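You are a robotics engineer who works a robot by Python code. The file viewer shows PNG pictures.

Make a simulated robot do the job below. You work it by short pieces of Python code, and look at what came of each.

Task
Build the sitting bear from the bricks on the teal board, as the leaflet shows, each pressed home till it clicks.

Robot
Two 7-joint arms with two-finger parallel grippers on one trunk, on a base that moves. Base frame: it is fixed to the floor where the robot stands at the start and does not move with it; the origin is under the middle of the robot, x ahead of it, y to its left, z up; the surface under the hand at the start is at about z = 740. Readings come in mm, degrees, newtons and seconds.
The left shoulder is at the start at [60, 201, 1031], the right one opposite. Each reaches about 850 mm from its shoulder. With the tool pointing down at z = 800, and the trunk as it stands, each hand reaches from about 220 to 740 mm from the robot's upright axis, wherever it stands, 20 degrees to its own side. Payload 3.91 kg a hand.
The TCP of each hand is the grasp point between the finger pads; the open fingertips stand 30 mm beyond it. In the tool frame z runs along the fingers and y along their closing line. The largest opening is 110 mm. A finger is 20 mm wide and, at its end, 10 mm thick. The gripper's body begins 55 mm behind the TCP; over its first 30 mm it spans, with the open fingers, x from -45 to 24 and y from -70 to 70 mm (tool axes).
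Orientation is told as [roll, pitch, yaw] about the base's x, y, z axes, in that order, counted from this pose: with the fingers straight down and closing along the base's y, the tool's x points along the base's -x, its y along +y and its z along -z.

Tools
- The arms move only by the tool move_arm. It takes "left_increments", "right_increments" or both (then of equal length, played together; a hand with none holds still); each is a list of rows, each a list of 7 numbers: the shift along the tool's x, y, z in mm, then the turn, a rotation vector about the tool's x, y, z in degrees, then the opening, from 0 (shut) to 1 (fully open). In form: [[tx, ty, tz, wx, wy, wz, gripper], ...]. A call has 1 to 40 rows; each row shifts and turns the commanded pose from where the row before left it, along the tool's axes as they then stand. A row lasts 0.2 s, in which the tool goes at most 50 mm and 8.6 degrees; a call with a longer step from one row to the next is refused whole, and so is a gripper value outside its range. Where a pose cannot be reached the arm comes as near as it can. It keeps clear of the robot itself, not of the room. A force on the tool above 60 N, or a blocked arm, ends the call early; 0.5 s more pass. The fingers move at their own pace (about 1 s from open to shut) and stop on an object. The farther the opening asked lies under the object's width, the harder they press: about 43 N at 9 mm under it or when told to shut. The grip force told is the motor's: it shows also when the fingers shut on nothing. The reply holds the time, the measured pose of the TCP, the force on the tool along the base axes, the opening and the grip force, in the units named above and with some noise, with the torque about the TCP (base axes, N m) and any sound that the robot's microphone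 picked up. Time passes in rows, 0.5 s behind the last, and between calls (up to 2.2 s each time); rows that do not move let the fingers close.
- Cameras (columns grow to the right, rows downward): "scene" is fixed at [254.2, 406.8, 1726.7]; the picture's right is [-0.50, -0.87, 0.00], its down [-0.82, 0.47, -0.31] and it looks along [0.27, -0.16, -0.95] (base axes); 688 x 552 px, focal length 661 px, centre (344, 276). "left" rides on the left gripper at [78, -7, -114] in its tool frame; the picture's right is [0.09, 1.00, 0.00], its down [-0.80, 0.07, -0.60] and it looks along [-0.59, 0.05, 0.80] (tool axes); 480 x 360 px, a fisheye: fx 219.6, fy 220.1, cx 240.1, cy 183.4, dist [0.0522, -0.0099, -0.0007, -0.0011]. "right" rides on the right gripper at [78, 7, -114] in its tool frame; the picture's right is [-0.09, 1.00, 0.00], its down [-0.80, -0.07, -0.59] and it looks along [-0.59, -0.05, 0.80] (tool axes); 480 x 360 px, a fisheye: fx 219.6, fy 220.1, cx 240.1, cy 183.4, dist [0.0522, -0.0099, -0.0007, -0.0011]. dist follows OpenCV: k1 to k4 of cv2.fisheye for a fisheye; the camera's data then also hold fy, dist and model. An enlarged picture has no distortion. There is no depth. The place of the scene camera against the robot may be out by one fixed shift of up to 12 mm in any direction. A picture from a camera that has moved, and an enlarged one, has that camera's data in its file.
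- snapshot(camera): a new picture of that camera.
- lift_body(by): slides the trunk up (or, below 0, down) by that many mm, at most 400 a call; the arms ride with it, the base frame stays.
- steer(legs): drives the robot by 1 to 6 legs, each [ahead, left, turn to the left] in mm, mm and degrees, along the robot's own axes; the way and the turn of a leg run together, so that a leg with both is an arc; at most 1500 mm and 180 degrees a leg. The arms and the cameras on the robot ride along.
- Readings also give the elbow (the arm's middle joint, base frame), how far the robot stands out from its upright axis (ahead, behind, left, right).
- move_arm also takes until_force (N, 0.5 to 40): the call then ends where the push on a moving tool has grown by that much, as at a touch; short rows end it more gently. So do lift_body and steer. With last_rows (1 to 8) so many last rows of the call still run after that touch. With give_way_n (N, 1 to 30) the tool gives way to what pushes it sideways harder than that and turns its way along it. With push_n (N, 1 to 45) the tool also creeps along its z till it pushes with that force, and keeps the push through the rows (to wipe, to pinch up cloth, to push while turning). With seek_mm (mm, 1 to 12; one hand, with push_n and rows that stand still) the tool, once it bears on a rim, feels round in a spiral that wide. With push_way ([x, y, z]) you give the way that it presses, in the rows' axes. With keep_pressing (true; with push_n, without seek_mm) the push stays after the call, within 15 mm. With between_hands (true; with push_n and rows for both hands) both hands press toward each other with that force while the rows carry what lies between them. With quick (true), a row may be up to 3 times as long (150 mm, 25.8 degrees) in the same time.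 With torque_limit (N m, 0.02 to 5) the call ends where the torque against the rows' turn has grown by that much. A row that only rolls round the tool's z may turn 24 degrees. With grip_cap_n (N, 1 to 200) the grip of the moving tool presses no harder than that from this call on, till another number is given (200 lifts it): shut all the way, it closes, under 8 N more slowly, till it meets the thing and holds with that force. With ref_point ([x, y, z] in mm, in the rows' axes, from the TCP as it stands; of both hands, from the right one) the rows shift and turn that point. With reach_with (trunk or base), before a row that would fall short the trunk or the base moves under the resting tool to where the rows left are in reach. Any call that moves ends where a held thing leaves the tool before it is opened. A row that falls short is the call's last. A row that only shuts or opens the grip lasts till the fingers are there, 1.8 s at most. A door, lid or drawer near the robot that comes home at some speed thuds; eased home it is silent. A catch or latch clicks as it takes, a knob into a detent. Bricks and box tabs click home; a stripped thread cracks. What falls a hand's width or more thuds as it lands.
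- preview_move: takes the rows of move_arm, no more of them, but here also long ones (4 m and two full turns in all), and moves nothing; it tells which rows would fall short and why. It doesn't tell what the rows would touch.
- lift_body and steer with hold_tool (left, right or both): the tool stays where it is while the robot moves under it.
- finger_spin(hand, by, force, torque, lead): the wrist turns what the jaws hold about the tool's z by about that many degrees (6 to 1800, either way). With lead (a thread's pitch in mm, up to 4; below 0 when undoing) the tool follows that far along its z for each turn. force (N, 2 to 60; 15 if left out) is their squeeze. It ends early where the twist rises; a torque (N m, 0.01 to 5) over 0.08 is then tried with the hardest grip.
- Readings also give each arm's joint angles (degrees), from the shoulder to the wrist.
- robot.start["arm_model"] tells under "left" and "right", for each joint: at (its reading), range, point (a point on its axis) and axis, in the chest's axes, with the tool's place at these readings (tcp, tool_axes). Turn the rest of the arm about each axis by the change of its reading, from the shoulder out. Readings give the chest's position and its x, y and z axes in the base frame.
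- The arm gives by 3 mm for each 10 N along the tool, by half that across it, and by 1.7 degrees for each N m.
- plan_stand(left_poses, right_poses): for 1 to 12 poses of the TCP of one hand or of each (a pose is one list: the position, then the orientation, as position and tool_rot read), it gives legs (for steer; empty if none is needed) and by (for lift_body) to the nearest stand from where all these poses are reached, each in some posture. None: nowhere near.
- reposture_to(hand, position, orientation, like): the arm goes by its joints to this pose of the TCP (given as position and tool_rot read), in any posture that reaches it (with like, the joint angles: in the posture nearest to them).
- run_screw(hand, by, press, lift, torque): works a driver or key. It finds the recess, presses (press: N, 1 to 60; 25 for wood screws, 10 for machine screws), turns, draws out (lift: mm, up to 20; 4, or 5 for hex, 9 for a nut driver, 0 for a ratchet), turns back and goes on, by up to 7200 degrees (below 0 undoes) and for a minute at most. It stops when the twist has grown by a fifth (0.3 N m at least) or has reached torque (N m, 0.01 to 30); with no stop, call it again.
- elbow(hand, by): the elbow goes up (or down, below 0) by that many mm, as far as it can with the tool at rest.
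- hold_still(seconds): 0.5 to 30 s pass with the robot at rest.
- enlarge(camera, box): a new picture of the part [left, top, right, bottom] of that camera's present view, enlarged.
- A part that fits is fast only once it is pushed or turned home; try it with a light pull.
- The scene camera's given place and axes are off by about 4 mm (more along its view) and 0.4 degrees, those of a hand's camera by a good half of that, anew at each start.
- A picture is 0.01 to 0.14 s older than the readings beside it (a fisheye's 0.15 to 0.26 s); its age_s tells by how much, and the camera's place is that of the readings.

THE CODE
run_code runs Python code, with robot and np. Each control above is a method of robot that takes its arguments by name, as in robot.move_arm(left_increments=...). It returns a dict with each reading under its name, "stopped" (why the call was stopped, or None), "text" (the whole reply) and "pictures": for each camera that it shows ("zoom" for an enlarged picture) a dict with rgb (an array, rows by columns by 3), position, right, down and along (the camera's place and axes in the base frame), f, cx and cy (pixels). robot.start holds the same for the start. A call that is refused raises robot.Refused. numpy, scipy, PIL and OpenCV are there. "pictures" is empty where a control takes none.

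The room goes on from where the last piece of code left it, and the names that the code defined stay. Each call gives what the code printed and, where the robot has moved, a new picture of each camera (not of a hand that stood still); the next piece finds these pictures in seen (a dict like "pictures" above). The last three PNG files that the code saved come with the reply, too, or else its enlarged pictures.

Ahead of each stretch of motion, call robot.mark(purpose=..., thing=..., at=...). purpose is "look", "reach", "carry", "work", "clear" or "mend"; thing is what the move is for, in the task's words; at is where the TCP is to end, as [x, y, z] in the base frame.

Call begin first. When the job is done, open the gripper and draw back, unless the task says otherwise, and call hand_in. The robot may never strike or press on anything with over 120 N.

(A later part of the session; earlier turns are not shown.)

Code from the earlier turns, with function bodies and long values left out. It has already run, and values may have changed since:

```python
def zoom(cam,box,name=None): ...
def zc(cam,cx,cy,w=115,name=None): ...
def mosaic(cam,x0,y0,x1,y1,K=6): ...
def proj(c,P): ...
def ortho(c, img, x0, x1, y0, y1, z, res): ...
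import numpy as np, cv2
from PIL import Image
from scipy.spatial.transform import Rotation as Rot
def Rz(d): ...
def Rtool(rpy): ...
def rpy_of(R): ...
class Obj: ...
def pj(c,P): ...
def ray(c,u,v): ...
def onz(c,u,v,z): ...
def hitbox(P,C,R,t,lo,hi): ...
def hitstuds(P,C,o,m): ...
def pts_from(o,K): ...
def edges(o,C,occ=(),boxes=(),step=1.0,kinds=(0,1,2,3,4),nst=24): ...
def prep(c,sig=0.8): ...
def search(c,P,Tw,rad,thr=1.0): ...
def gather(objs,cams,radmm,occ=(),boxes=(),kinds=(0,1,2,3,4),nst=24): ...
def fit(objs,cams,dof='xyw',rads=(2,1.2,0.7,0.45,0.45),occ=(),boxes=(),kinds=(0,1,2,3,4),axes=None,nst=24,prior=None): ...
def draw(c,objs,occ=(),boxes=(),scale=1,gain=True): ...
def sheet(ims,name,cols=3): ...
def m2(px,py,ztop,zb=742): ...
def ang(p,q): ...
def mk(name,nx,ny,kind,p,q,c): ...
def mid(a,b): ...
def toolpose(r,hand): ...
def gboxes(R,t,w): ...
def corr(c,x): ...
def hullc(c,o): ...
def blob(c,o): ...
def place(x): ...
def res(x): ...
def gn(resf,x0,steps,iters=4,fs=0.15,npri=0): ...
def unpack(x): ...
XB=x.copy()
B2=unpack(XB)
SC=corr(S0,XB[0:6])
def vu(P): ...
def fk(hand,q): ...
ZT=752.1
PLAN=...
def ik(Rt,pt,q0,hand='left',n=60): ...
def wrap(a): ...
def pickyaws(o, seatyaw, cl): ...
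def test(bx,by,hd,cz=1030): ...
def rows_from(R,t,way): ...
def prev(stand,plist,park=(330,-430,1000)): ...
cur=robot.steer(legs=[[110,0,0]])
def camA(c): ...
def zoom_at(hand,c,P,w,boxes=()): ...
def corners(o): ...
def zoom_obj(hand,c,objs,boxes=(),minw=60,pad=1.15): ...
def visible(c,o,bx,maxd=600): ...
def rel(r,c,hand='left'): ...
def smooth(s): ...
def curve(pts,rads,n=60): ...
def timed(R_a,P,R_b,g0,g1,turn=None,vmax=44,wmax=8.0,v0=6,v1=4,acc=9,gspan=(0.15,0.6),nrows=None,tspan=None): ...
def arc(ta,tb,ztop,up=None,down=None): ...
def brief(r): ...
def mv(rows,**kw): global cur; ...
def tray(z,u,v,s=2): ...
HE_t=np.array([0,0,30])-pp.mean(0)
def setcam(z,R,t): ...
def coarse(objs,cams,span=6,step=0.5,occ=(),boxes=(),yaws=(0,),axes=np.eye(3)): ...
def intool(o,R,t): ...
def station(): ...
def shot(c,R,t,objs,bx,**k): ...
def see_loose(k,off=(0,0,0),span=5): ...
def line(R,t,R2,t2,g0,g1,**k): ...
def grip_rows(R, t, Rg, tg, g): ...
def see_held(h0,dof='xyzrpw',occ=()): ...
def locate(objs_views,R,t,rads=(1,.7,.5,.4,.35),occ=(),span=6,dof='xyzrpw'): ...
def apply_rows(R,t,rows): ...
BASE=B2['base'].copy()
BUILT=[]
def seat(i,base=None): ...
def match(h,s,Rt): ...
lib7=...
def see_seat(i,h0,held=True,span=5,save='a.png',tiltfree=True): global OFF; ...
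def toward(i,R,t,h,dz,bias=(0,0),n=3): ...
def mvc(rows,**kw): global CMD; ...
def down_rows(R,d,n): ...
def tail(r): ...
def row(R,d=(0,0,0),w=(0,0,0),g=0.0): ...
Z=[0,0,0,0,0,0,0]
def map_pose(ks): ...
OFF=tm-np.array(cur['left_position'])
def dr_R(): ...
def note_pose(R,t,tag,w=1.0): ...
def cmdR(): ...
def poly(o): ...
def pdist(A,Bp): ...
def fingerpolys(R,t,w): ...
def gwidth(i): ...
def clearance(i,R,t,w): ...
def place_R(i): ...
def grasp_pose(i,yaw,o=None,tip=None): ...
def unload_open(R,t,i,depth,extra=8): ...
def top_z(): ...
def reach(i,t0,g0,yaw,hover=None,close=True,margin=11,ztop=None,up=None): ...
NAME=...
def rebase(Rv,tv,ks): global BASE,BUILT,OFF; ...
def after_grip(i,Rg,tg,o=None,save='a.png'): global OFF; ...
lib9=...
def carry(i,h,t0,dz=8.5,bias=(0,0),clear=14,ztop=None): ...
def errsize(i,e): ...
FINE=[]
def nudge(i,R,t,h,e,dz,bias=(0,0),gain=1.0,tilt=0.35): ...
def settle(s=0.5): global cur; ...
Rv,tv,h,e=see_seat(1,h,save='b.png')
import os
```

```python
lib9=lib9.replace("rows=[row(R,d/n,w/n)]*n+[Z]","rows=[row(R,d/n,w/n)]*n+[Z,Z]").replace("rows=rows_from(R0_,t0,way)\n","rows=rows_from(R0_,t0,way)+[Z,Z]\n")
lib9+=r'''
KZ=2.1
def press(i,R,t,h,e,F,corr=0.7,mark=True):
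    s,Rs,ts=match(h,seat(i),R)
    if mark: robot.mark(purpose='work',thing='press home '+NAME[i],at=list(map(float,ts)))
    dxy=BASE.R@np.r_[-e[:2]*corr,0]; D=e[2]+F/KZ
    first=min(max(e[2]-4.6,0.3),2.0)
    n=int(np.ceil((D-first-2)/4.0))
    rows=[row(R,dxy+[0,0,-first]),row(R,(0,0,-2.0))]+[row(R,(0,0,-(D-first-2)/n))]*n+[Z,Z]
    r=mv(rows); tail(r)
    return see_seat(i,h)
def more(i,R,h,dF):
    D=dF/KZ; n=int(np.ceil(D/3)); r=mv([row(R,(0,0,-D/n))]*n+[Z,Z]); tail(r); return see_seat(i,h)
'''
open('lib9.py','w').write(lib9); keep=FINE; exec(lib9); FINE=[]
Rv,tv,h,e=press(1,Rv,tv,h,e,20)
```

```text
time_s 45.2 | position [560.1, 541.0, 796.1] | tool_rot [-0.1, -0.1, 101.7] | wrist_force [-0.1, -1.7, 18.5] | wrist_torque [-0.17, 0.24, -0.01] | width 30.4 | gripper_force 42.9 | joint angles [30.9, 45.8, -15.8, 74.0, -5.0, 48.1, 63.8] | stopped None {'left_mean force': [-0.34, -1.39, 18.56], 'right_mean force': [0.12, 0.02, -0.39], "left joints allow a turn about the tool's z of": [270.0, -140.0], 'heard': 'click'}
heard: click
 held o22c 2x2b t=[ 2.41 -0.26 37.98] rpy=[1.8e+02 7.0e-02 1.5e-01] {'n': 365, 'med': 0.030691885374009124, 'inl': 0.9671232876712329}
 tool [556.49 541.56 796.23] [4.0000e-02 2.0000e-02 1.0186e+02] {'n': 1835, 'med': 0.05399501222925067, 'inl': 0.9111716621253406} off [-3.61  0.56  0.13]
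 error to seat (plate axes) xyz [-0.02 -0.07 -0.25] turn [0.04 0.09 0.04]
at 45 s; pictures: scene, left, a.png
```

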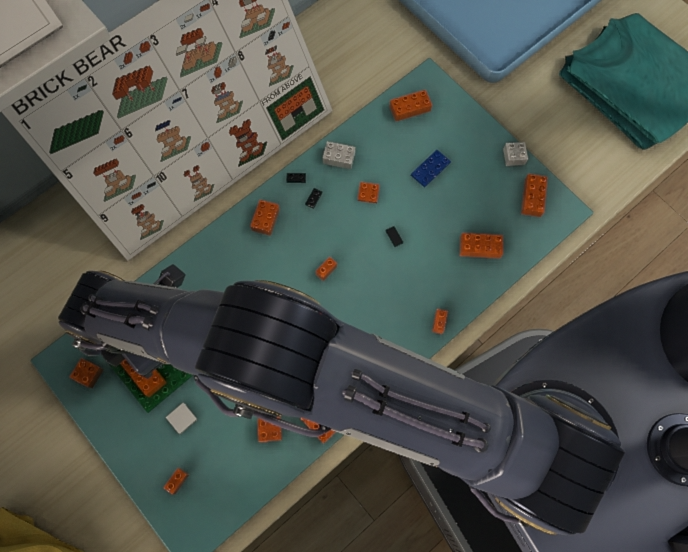

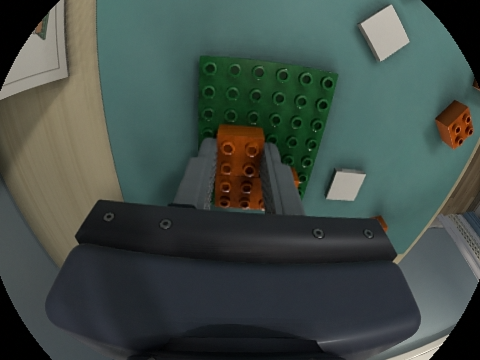

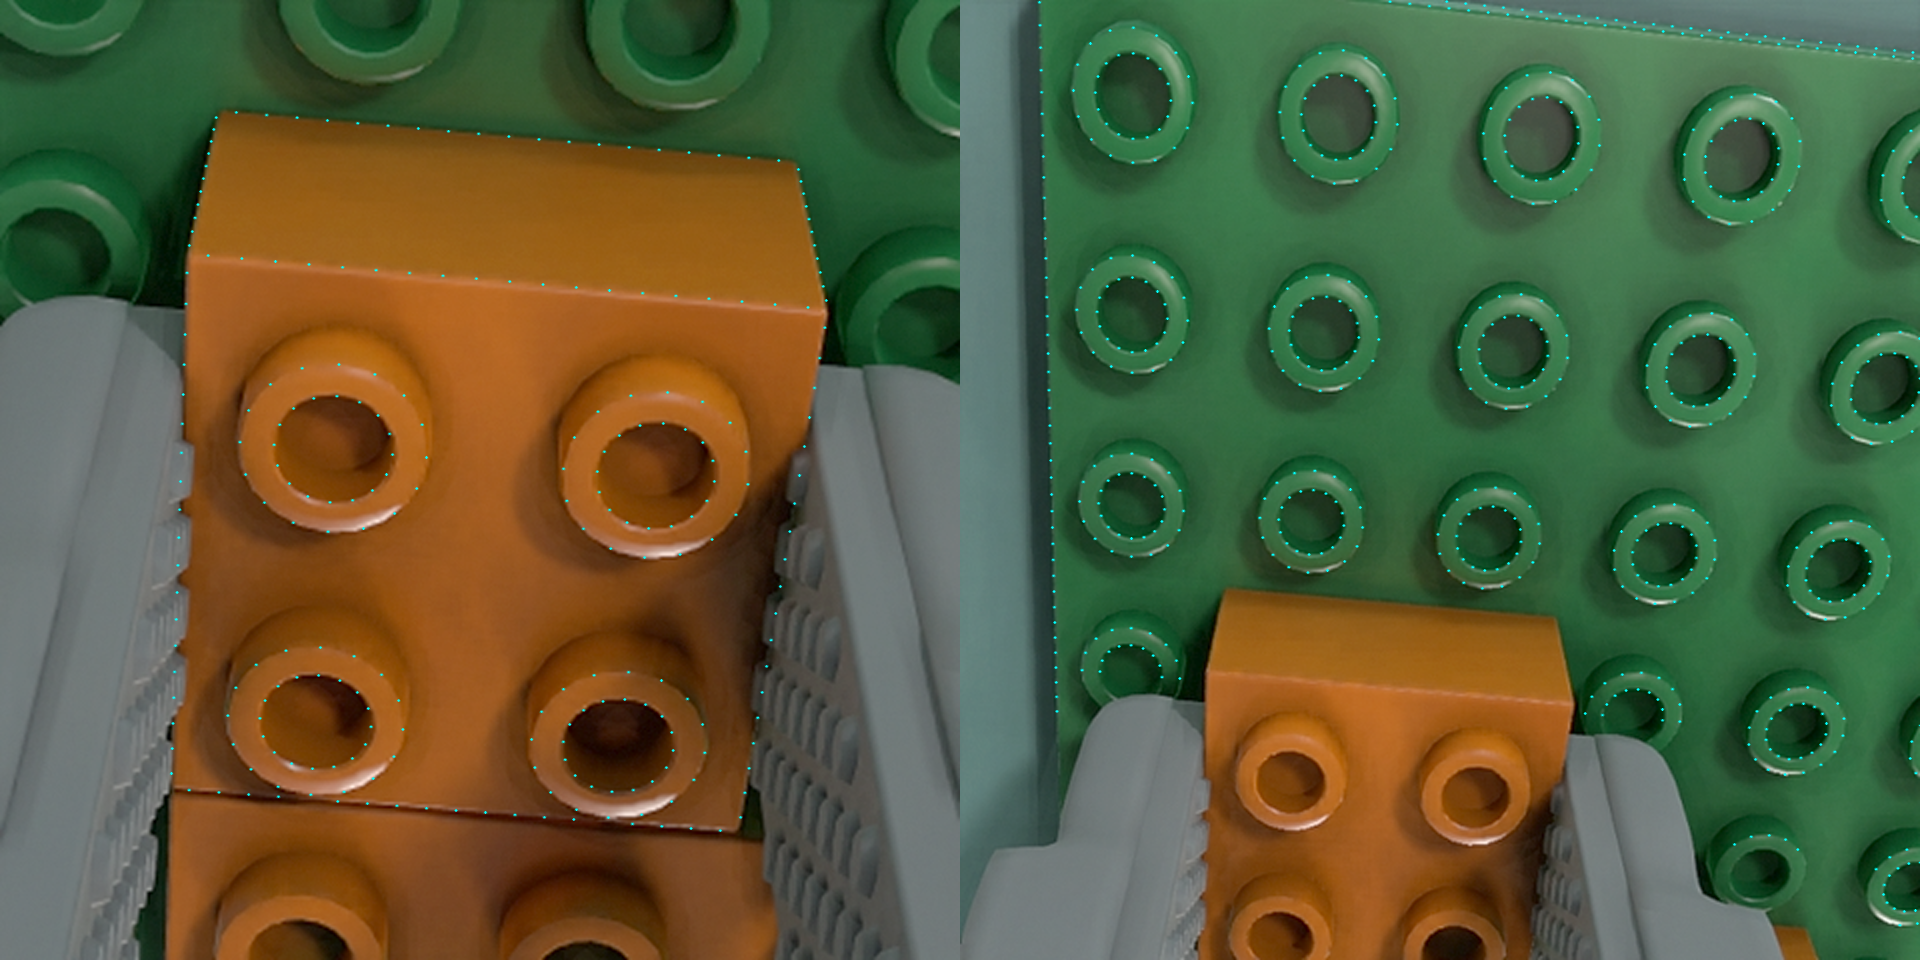

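```python
lib7=lib7.replace("draw(zh,[ow],scale=2)","draw(zh,[ow],scale=1.25)").replace("draw(z,objs,occ(R,t),scale=2)","draw(z,objs,occ(R,t),scale=1.25)").replace("OFF=np.zeros(3)","OFF=globals().get('OFF',np.zeros(3))"); exec(lib7)
def after_grip(i,Rg,tg,o=None,save='g.png'):
    o=o or B2[PLAN[i][0]]
    R,t,c,bx=station(); h0=intool(o,Rg,tg); ow=h0.moved(R,t)
    z=shot(c,R,t,[ow],bx,pad=1.4); ow=coarse([ow],[z],4.5,axes=R)[0]
    ow,_=fit(ow,[z],'xyzw',rads=(1.5,1,.7,.5),axes=R)
    h,inf,z,ow=see_held(intool(ow,R,t)); print(' held',h,inf)
    sheet([draw(z,[ow],scale=1)],save)
    Rc=cmdR(); tv=o.t-Rc@h.t; y=Rc[:,1]
    rd=np.array(cur['left_position'])+OFF; tv=tv+y*np.clip((0.5*(rd+tg)-tv)@y,-3,3)
    print(' tool',tv.round(2),'aim',tg.round(2),'reading+off',rd.round(1),'rot',rpy_of(Rc).round(2))
    assert inf['inl']>0.75 and abs(h.t[1])<1 and cur['left_gripper_force']>30 and abs(cur['left_width']-gwidth(i)+1)<2
    return h,tv
def scene_base(save=None):
    global BASE
    objs=[BASE]+BUILT; uv=pj(SC,np.concatenate([corners(o) for o in objs])); lo,hi=uv.min(0),uv.max(0); u=(lo+hi)/2
    z=corr(zc('scene',u[0],u[1],w=max(114,(hi-lo)[0]+10,((hi-lo)[1]+10)*688/552)),XB[0:6])
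    g=coarse(objs,[z],3)
    g,inf=fit(g,[z],'xyw',rads=(1,.7,.5,.4),nst=16)
    print(' scene: plate',g[0],inf,'shift',(g[0].t-BASE.t).round(2))
    if save: sheet([draw(z,g)],save)
    if inf['n']*inf['inl']>700 and inf['inl']>0.6 and np.linalg.norm(g[0].t-BASE.t)<3.5:
        BASE.t=np.r_[g[0].t[:2],ZT]; BASE.R=Rz(g[0].yaw); BUILT[:]=[seat(i) for i in range(len(BUILT))]
def finish(i,R,t,extra=8):
    """ease off and let go; gives the commanded place and the opening"""
    F=(cur.get('left_mean force') or cur['left_wrist_force'])[2]
    g=unload_open(R,t,i,max(F/KZ-0.3,0),extra)
    if len(BUILT)==i: BUILT.append(seat(i))
    return t-[0,0,0.5],g
t0,g=finish(1,Rv,tv)
Rg,tg,g=reach(2,t0,g,146)
scene_base('s.png')
h,tv=after_grip(2,Rg,tg)
```

```text
time_s 46.3 | position [560.0, 539.0, 795.0] | tool_rot [0.0, -0.1, 101.7] | wrist_force [-0.4, 0.8, -0.6] | wrist_torque [0.01, 0.0, 0.01] | width 39.4 | gripper_force 0.0 | joint angles [30.7, 45.4, -16.0, 74.6, -5.0, 47.9, 63.9] | stopped None {"left joints allow a turn about the tool's z of": [260.0, -140.0]}

 clearance (54.7, 'o24d') yaw 146.3
time_s 51.2 | position [457.8, 25.9, 791.6] | tool_rot [-0.1, 0.1, 146.1] | wrist_force [-0.1, 0.9, 0.1] | wrist_torque [0.0, 0.01, 0.02] | width 62.5 | gripper_force 42.6 | joint angles [-55.9, 57.9, -33.7, 117.2, 28.5, 24.4, 152.3] | stopped None {'left_mean force': [-0.03, -0.28, 0.04], 'right_mean force': [-0.08, -0.05, 0.25], "left joints allow a turn about the tool's z of": [360.0, -50.0]}

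 scene: plate base 8x6p t=[542.04 536.79 752.1 ] rpy=[  0.     0.   101.59] {'n': 2638, 'med': 0.08661467789123668, 'inl': 0.8612585291887794} shift [0.56 0.79 0.  ]
 held o24b 4x2b t=[ 1.68 -0.15 39.07] rpy=[179.84  -0.25 -89.9 ] {'n': 644, 'med': 0.04628213075135393, 'inl': 0.9208074534161491}
 tool [453.05  28.09 791.19] aim [454.85  27.76 789.62] reading+off [454.2  26.5 791.7] rot [-1.0000e-02  1.0000e-02  1.4633e+02]
at 51 s; pictures: scene, left, s.png, g.png
```

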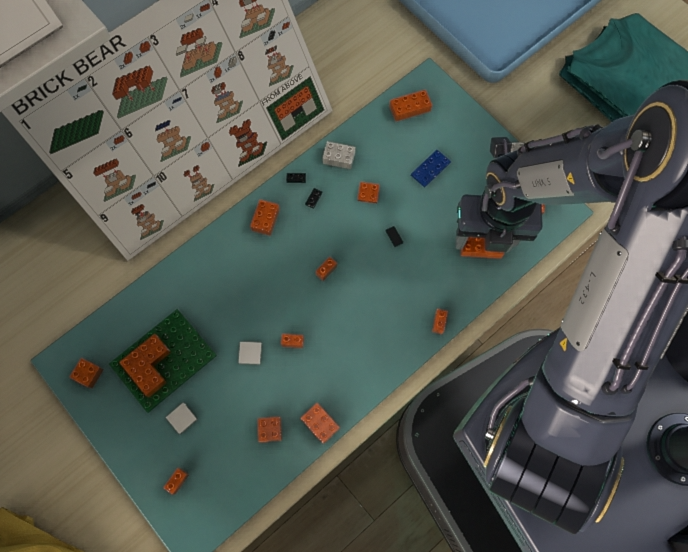

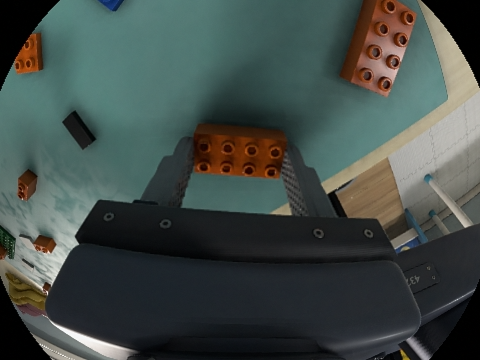

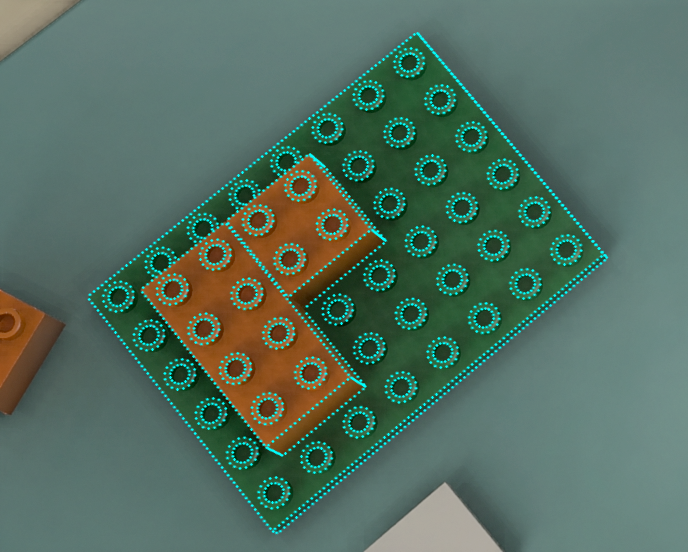

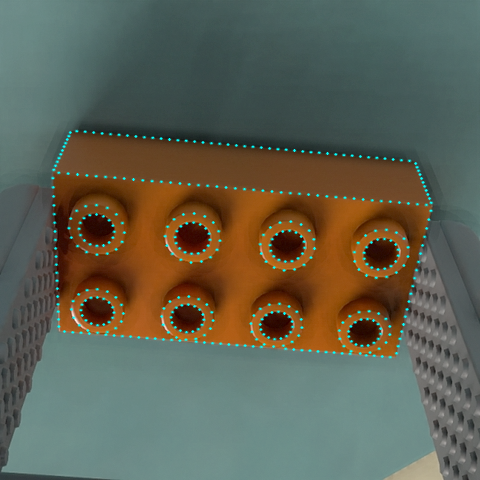

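```python
exec(lib9.replace("FINE=[]","FINE=globals().get('FINE',[])"))
def lineup(i,h,bias=(0,0),dz=5.9,tol=0.8,maxn=3):
    R,t,h,e=see_seat(i,h)
    for k in range(maxn):
        if errsize(i,e)<tol and e[2]<9.5 and np.hypot(e[3],e[4])<0.9: break
        assert np.hypot(e[0],e[1])<8 and 3.5<e[2]<14
        R,t,h,e=nudge(i,R,t,h,e,max(dz,5.6) if k==0 else max(min(e[2],dz),5.3),bias=bias)
    print(' size',round(errsize(i,e),2))
    return R,t,h,e
carry(2,h,tv,bias=(-4,0))
Rv,tv,h,e=lineup(2,h,bias=(0.3,0))
```

```text
time_s 55.1 | position [553.9, 501.2, 803.0] | tool_rot [-0.3, 0.1, 102.1] | wrist_force [0.2, -0.3, -0.2] | wrist_torque [0.0, -0.02, 0.03] | width 62.5 | gripper_force 42.9 | joint angles [19.7, 43.4, -27.3, 83.3, 4.3, 43.7, 61.0] | stopped None {'left_mean force': [0.02, -0.28, -0.34], 'right_mean force': [-0.16, -0.04, 0.02], "left joints allow a turn about the tool's z of": [270.0, -140.0]}

 aim [548.65 503.   806.07] [ -0.25  -0.15 101.69]
 held o24b 4x2b t=[ 1.78 -0.17 38.8 ] rpy=[-1.7978e+02 -8.0000e-02 -8.9830e+01] {'n': 647, 'med': 0.044824932833294744, 'inl': 0.9474497681607419}
 tool [550.08 502.12 803.69] [-2.1000e-01 -3.0000e-02  1.0205e+02] {'n': 1096, 'med': 0.055443611163254844, 'inl': 0.947992700729927} off [-3.82  0.92  0.69]
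 error to seat (plate axes) xyz [-5.34 -1.23  6.39] turn [-0.13 -0.24  0.3 ]
time_s 56.0 | position [551.6, 506.3, 803.9] | tool_rot [-0.2, 0.1, 101.5] | wrist_force [-0.3, -0.6, 0.0] | wrist_torque [0.01, 0.02, -0.02] | width 62.5 | gripper_force 43.0 | joint angles [20.5, 43.3, -27.1, 82.8, 4.2, 44.0, 60.0] | stopped None {'left_mean force': [0.29, 0.2, 0.26], 'right_mean force': [-0.33, 0.09, 0.44], "left joints allow a turn about the tool's z of": [270.0, -140.0]}
 held o24b 4x2b t=[ 1.79 -0.17 38.8 ] rpy=[-1.7979e+02 -8.0000e-02 -8.9830e+01] {'n': 645, 'med': 0.044654183003476025, 'inl': 0.9503875968992248}
 tool [547.77 507.56 804.24] [-2.1000e-01  1.0000e-02  1.0157e+02] {'n': 1205, 'med': 0.061035609110330825, 'inl': 0.9609958506224067} off [-3.83  1.26  0.34]
 error to seat (plate axes) xyz [ 0.41 -0.05  6.94] turn [-0.13 -0.2  -0.19]
 size 0.46
at 56 s; pictures: scene, left, a.png
```

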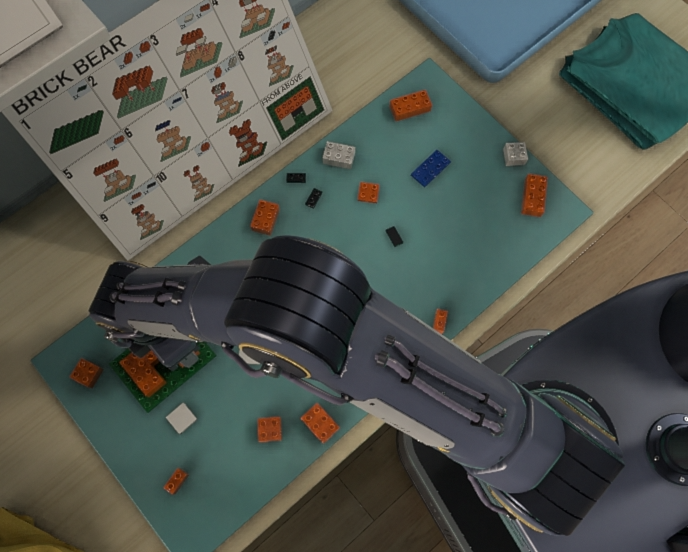

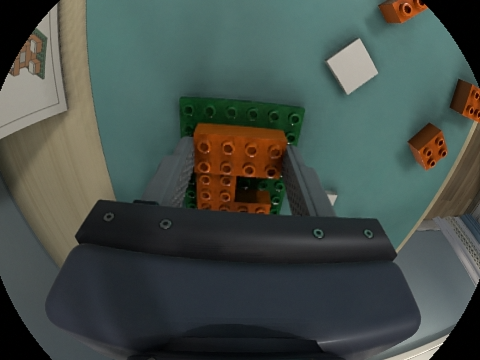

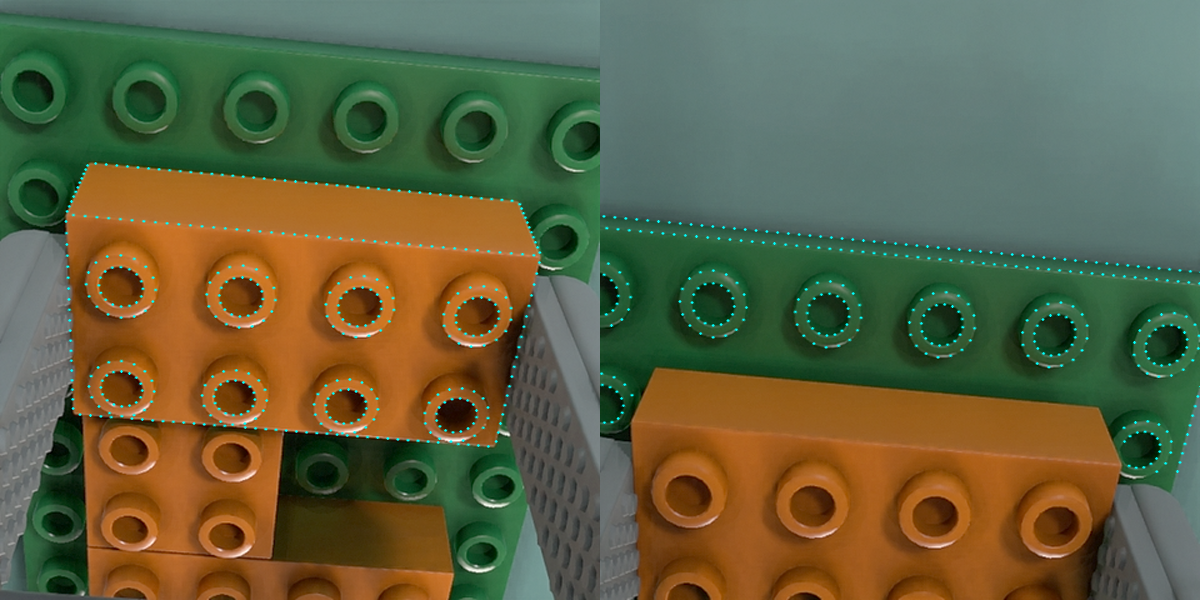

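```python
Rv,tv,h,e=press(2,Rv,tv,h,e,34,corr=0.5)
```

```text
time_s 57.9 | position [550.5, 505.8, 797.5] | tool_rot [-0.2, -0.2, 101.6] | wrist_force [-4.8, -1.3, 34.9] | wrist_torque [-0.27, 0.37, -0.01] | width 62.5 | gripper_force 42.3 | joint angles [21.2, 44.8, -26.8, 81.8, 4.6, 43.6, 59.7] | stopped None {'left_mean force': [-4.31, -1.06, 35.12], 'right_mean force': [0.45, -0.01, -0.2], "left joints allow a turn about the tool's z of": [270.0, -140.0], 'heard': 'click'}
heard: click
 held o24b 4x2b t=[ 1.8  -0.11 38.72] rpy=[-179.84   -0.24  -89.81] {'n': 648, 'med': 0.03996835865430241, 'inl': 0.9552469135802469}
 tool [547.85 507.02 797.21] [ -0.28  -0.21 101.77] {'n': 1099, 'med': 0.053320795127013404, 'inl': 0.9590536851683349} off [-2.65  1.22 -0.29]
 error to seat (plate axes) xyz [ 0.02 -0.02 -0.02] turn [-0.04 -0.37 -0.01]
at 58 s; pictures: scene, left, a.png
```

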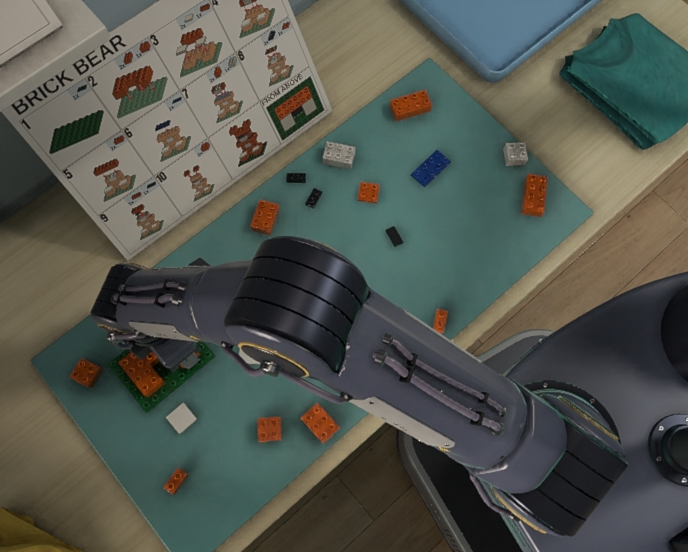

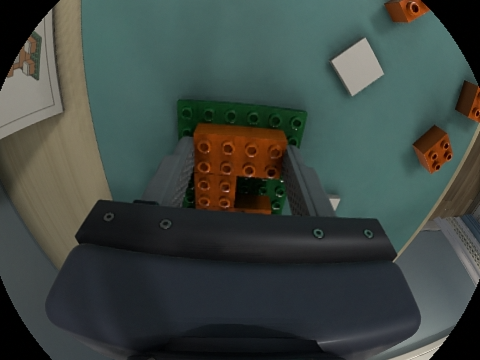

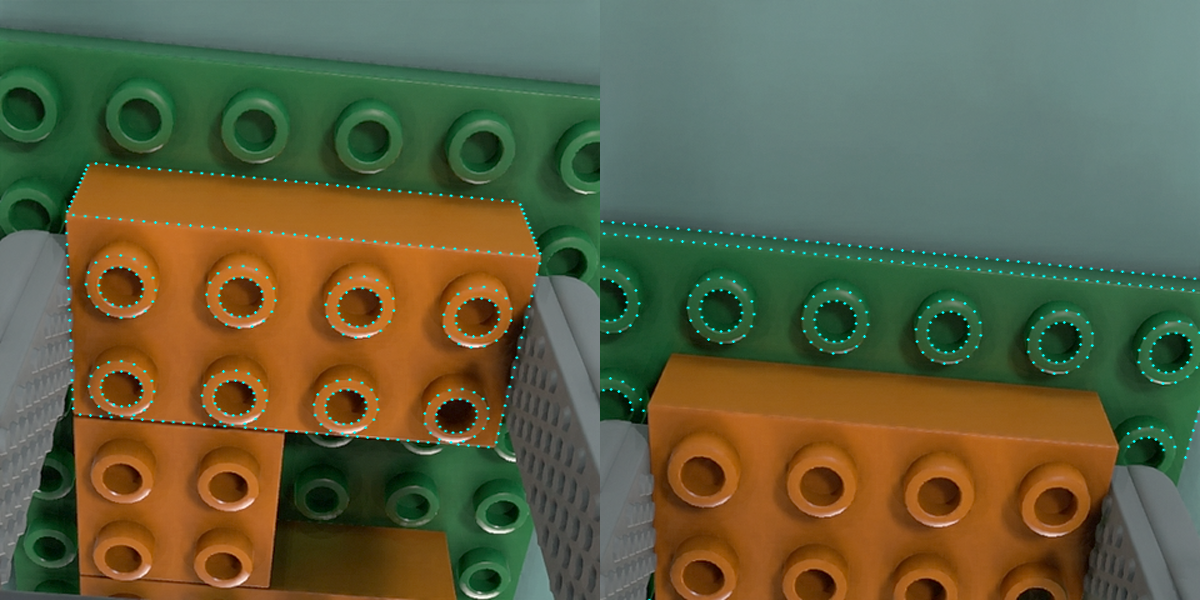

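```python
t0,g=finish(2,Rv,tv)
Rg,te,g=reach(3,t0,g,12,hover=16)
settle()
o,inf,z,R,t=see_loose('wta',off=-OFF); print(o,inf,'in tool',intool(o,R,t))
Rv,tv,_,_=see_seat(3,None,held=False)
print('tile in map by hand camera',intool(o,R,t).moved(Rv,tv),B2['wta'])
sheet([draw(z,[o],scale=1.25)],'g.png')
```

```text
time_s 59.0 | position [551.9, 505.5, 800.1] | tool_rot [-0.2, -0.2, 101.6] | wrist_force [0.3, 0.4, -0.1] | wrist_torque [-0.02, -0.02, 0.02] | width 71.2 | gripper_force 0.0 | joint angles [20.8, 44.0, -27.1, 82.7, 4.4, 43.4, 59.8] | stopped None {"left joints allow a turn about the tool's z of": [270.0, -140.0]}

 clearance (28.6, 'base') yaw 12.0
time_s 62.4 | position [456.3, 549.4, 798.9] | tool_rot [-0.2, 0.2, 11.8] | wrist_force [-0.1, -0.3, 0.3] | wrist_torque [-0.02, -0.01, 0.0] | width 42.3 | gripper_force 0.0 | joint angles [44.6, 34.4, -7.0, 92.0, -13.9, 39.4, -28.3] | stopped None {"left joints allow a turn about the tool's z of": [170.0, -250.0]}

time_s 62.9 | position [456.3, 549.5, 799.2] | tool_rot [-0.1, 0.2, 11.9] | wrist_force [-0.8, 0.0, -0.8] | wrist_torque [-0.01, -0.04, 0.03] | width 42.3 | gripper_force 0.1 | joint angles [44.5, 34.3, -7.1, 92.0, -13.9, 39.4, -28.2] | stopped None {'left_mean force': [0.03, -0.19, 0.24], 'right_mean force': [0.3, -0.15, -0.12]}
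wta 2x2t t=[452.44 549.28 752.26] rpy=[  0.     0.   -78.09] {'n': 151, 'med': 0.024999273189219486, 'inl': 1.0} in tool wta 2x2t t=[ 3.65  0.66 46.96] rpy=[-1.798e+02 -1.000e-01 -9.001e+01]
 tool [453.93 548.83 798.88] [-0.17 -0.39 12.16] {'n': 650, 'med': 0.033547775469348076, 'inl': 0.9661538461538461} off [-2.37 -0.67 -0.32]
tile in map by hand camera wta 2x2t t=[450.56 548.64 751.9 ] rpy=[ 5.900e-01 -7.000e-02 -7.783e+01] wta 2x2t t=[450.9  550.28 752.12] rpy=[  0.     0.   -77.97]
at 63 s; pictures: scene, left, a.png, g.png
```

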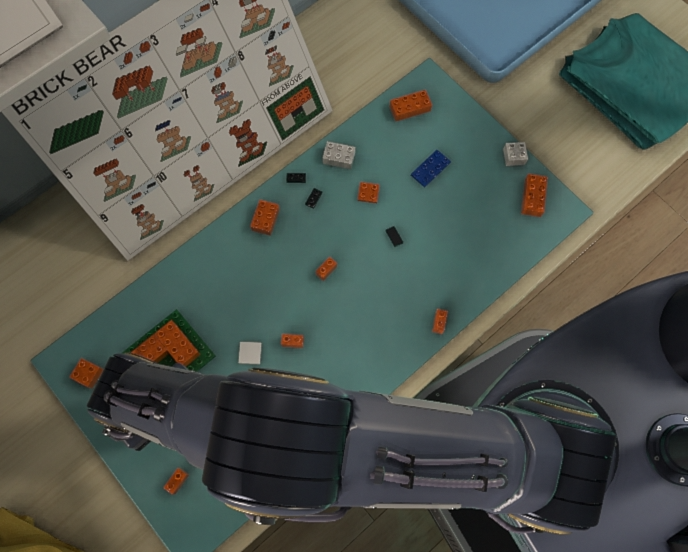

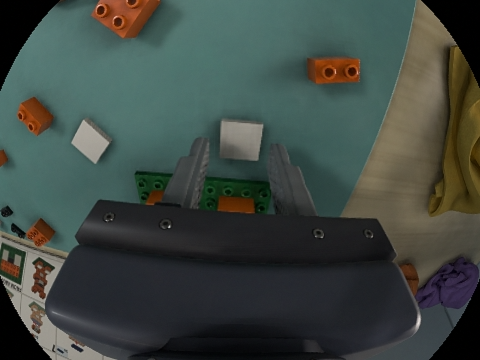

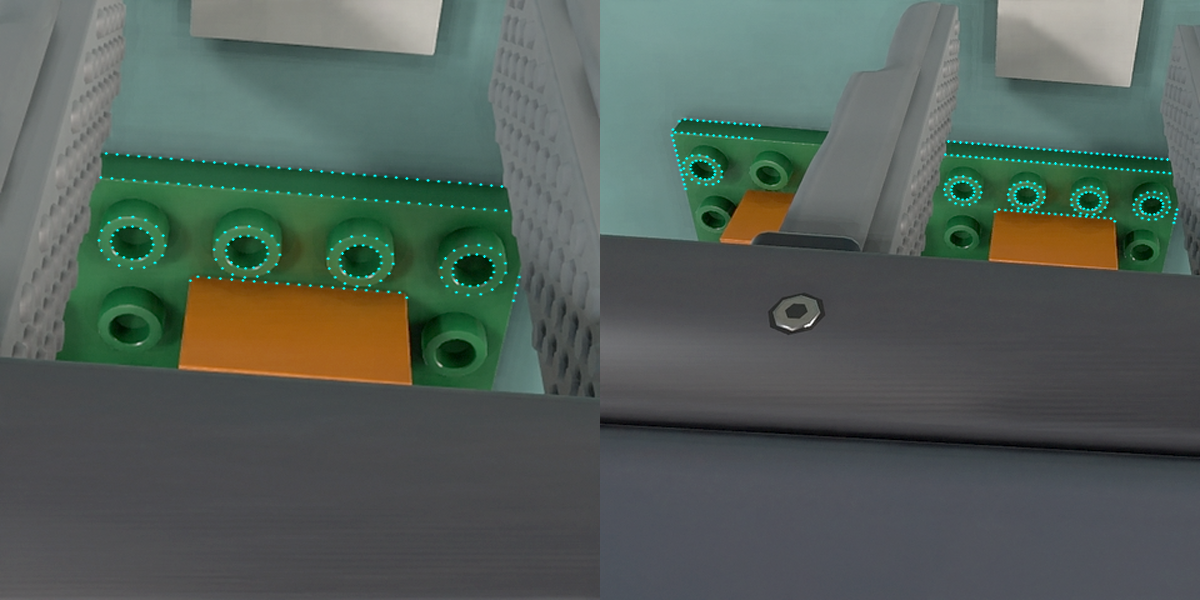

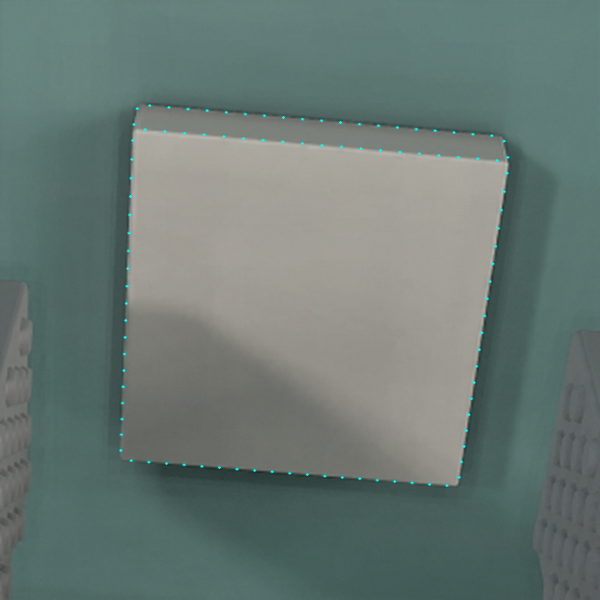

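```python
Rg,tg,_=grasp_pose(3,12,o,tip=0.0)
rows=grip_rows(R,t,Rg,tg+[0,0,2],g)+[row(Rg,(0,0,-1.1),g=g)]*6+[row(Rg,(0,0,0.5),g=g),[0,0,0,0,0,0,0.]]
robot.mark(purpose='reach',thing=NAME[3],at=list(map(float,tg+OFF)))
mv(rows,until_force=3,last_rows=2); tail(cur)
Rg,tg,_=grasp_pose(3,12,tip=0.5)
h,tv=after_grip(3,Rg,tg)
```

```text
time_s 66.1 | position [451.6, 548.9, 779.8] | tool_rot [0.0, -0.3, 12.0] | wrist_force [0.1, -1.2, 0.6] | wrist_torque [-0.02, -0.02, 0.03] | width 30.8 | gripper_force 43.0 | joint angles [45.6, 36.4, -7.1, 92.6, -13.8, 36.1, -28.6] | stopped None {"left joints allow a turn about the tool's z of": [170.0, -250.0]}

 held wta 2x2t t=[-0.03 -0.24 27.21] rpy=[ 1.7965e+02 -8.0000e-02 -8.9800e+01] {'n': 151, 'med': 0.021755061601733405, 'inl': 0.9139072847682119}
 tool [450.95 549.45 779.33] aim [450.9  550.28 782.62] reading+off [449.2 548.2 779.5] rot [ 0.08 -0.19 12.02]
at 66 s; pictures: scene, left, g.png
```

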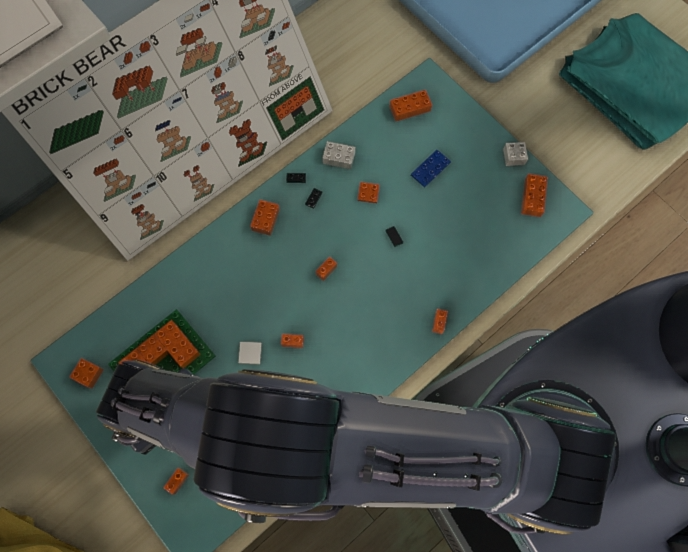

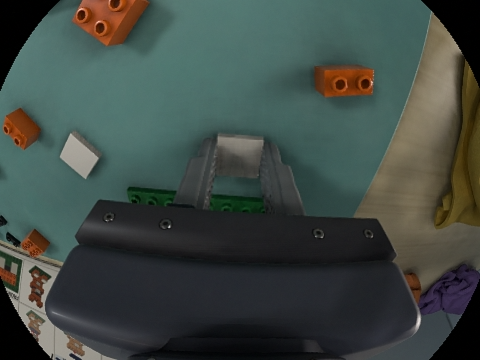

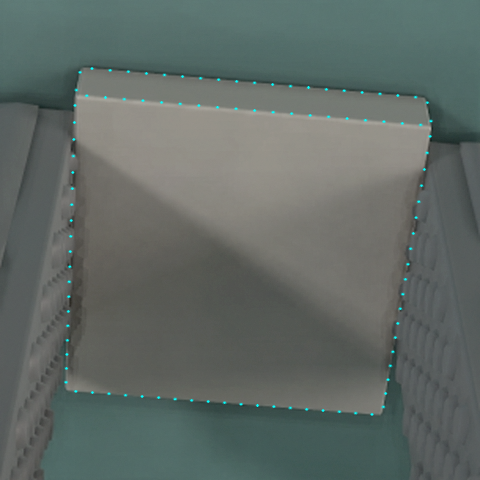

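```python
dHE=np.array([-1.56,0.2,2.9]); HE_t=HE_t+dHE; Rc=cmdR()
h.t=h.t+dHE; tv=tv-Rc@dHE; OFF=np.array([-3.3,0.1,3.0]); print(HE_t,h,tv)
carry(3,h,tv-[0,0,0.7],dz=9)
Rv,tv,h,e=lineup(3,h)
```

```text
[  75.94080153   -5.86099086 -111.1       ] wta 2x2t t=[-1.59 -0.04 30.11] rpy=[ 1.7965e+02 -8.0000e-02 -8.9800e+01] [449.45859725 548.91997833 782.22846801]
time_s 68.0 | position [519.6, 565.5, 816.5] | tool_rot [0.0, -0.3, 12.0] | wrist_force [0.2, 0.5, 0.2] | wrist_torque [0.02, 0.01, -0.01] | width 30.8 | gripper_force 43.0 | joint angles [40.7, 39.4, -6.4, 78.6, -13.0, 48.3, -25.7] | stopped None {'left_mean force': [-0.2, -0.33, 0.11], 'right_mean force': [0.07, -0.2, -0.34], "left joints allow a turn about the tool's z of": [170.0, -240.0]}

 aim [518.19 564.65 816.8 ] [-0.09 -0.35 11.79]
 held wta 2x2t t=[-1.49 -0.08 29.92] rpy=[ 1.7974e+02 -8.0000e-02 -8.9820e+01] {'n': 151, 'med': 0.03273941743457997, 'inl': 0.9271523178807947}
 tool [516.29 563.68 817.95] [-0.23 -0.29 12.18] {'n': 2090, 'med': 0.050263293693245004, 'inl': 0.8976076555023923} off [-3.31 -1.82  1.45]
 error to seat (plate axes) xyz [-0.68  2.18 10.34] turn [-0.03  0.15  0.4 ]
time_s 68.9 | position [520.8, 565.6, 811.9] | tool_rot [-0.2, -0.2, 11.6] | wrist_force [-0.3, -0.3, 0.3] | wrist_torque [0.01, -0.02, 0.0] | width 30.8 | gripper_force 43.5 | joint angles [40.8, 40.2, -6.3, 77.9, -13.1, 48.2, -26.0] | stopped None {'left_mean force': [-0.11, 0.22, 0.02], 'right_mean force': [-0.26, -0.36, -0.12], "left joints allow a turn about the tool's z of": [170.0, -240.0]}
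 held wta 2x2t t=[-1.43 -0.07 29.81] rpy=[ 1.7972e+02 -1.6000e-01 -8.9850e+01] {'n': 151, 'med': 0.035507065628219515, 'inl': 0.9006622516556292}
 tool [518.24 564.6  813.87] [-0.2  -0.24 11.68] {'n': 2060, 'med': 0.05165576202943818, 'inl': 0.8980582524271845} off [-2.56 -1.    1.97]
 error to seat (plate axes) xyz [-0.15  0.18  6.37] turn [ 0.04  0.04 -0.06]
 size 0.24
at 69 s; pictures: scene, left, a.png
```

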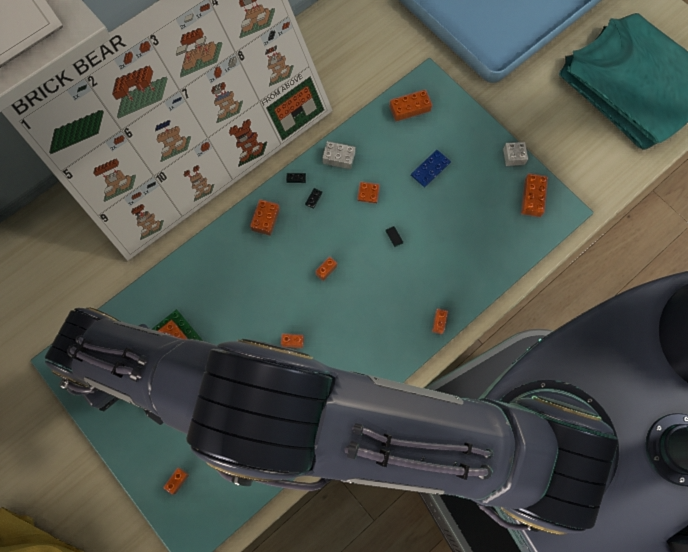

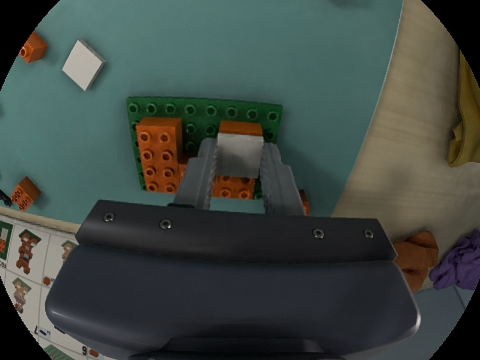

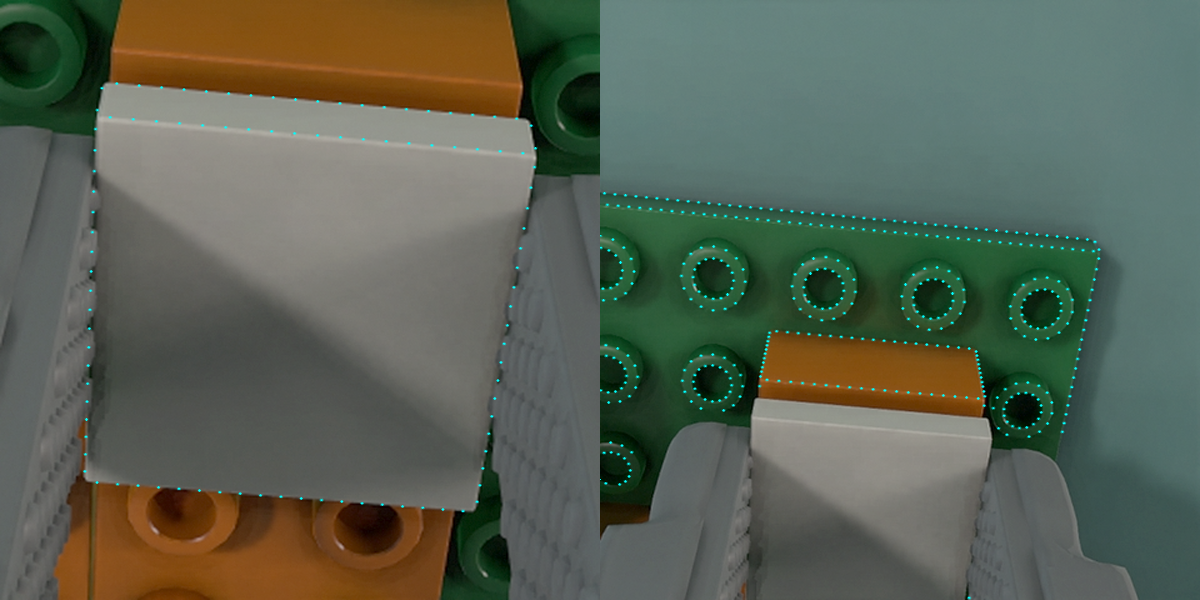

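```python
Rv,tv,h,e=press(3,Rv,tv,h,e,20,corr=0.5)
```

```text
time_s 70.6 | position [522.6, 566.2, 805.5] | tool_rot [0.1, 0.0, 11.4] | wrist_force [-4.8, -1.6, 23.0] | wrist_torque [-0.04, 0.26, -0.02] | width 30.8 | gripper_force 42.8 | joint angles [40.8, 41.6, -6.4, 76.9, -13.2, 48.0, -25.9] | stopped None {'left_mean force': [-4.58, -2.12, 23.77], 'right_mean force': [0.07, -0.01, 0.4], "left joints allow a turn about the tool's z of": [170.0, -240.0], 'heard': 'click'}
heard: click
 held wta 2x2t t=[-1.34 -0.04 29.44] rpy=[-1.7998e+02 -1.5000e-01 -8.9820e+01] {'n': 150, 'med': 0.031526953879308164, 'inl': 0.9}
 tool [518.51 564.63 807.34] [-0.05 -0.   11.69] {'n': 1870, 'med': 0.044458579619715125, 'inl': 0.9181818181818182} off [-4.09 -1.57  1.84]
 error to seat (plate axes) xyz [-0.07  0.12  0.2 ] turn [-0.02 -0.09 -0.08]
at 71 s; pictures: scene, left, a.png
```

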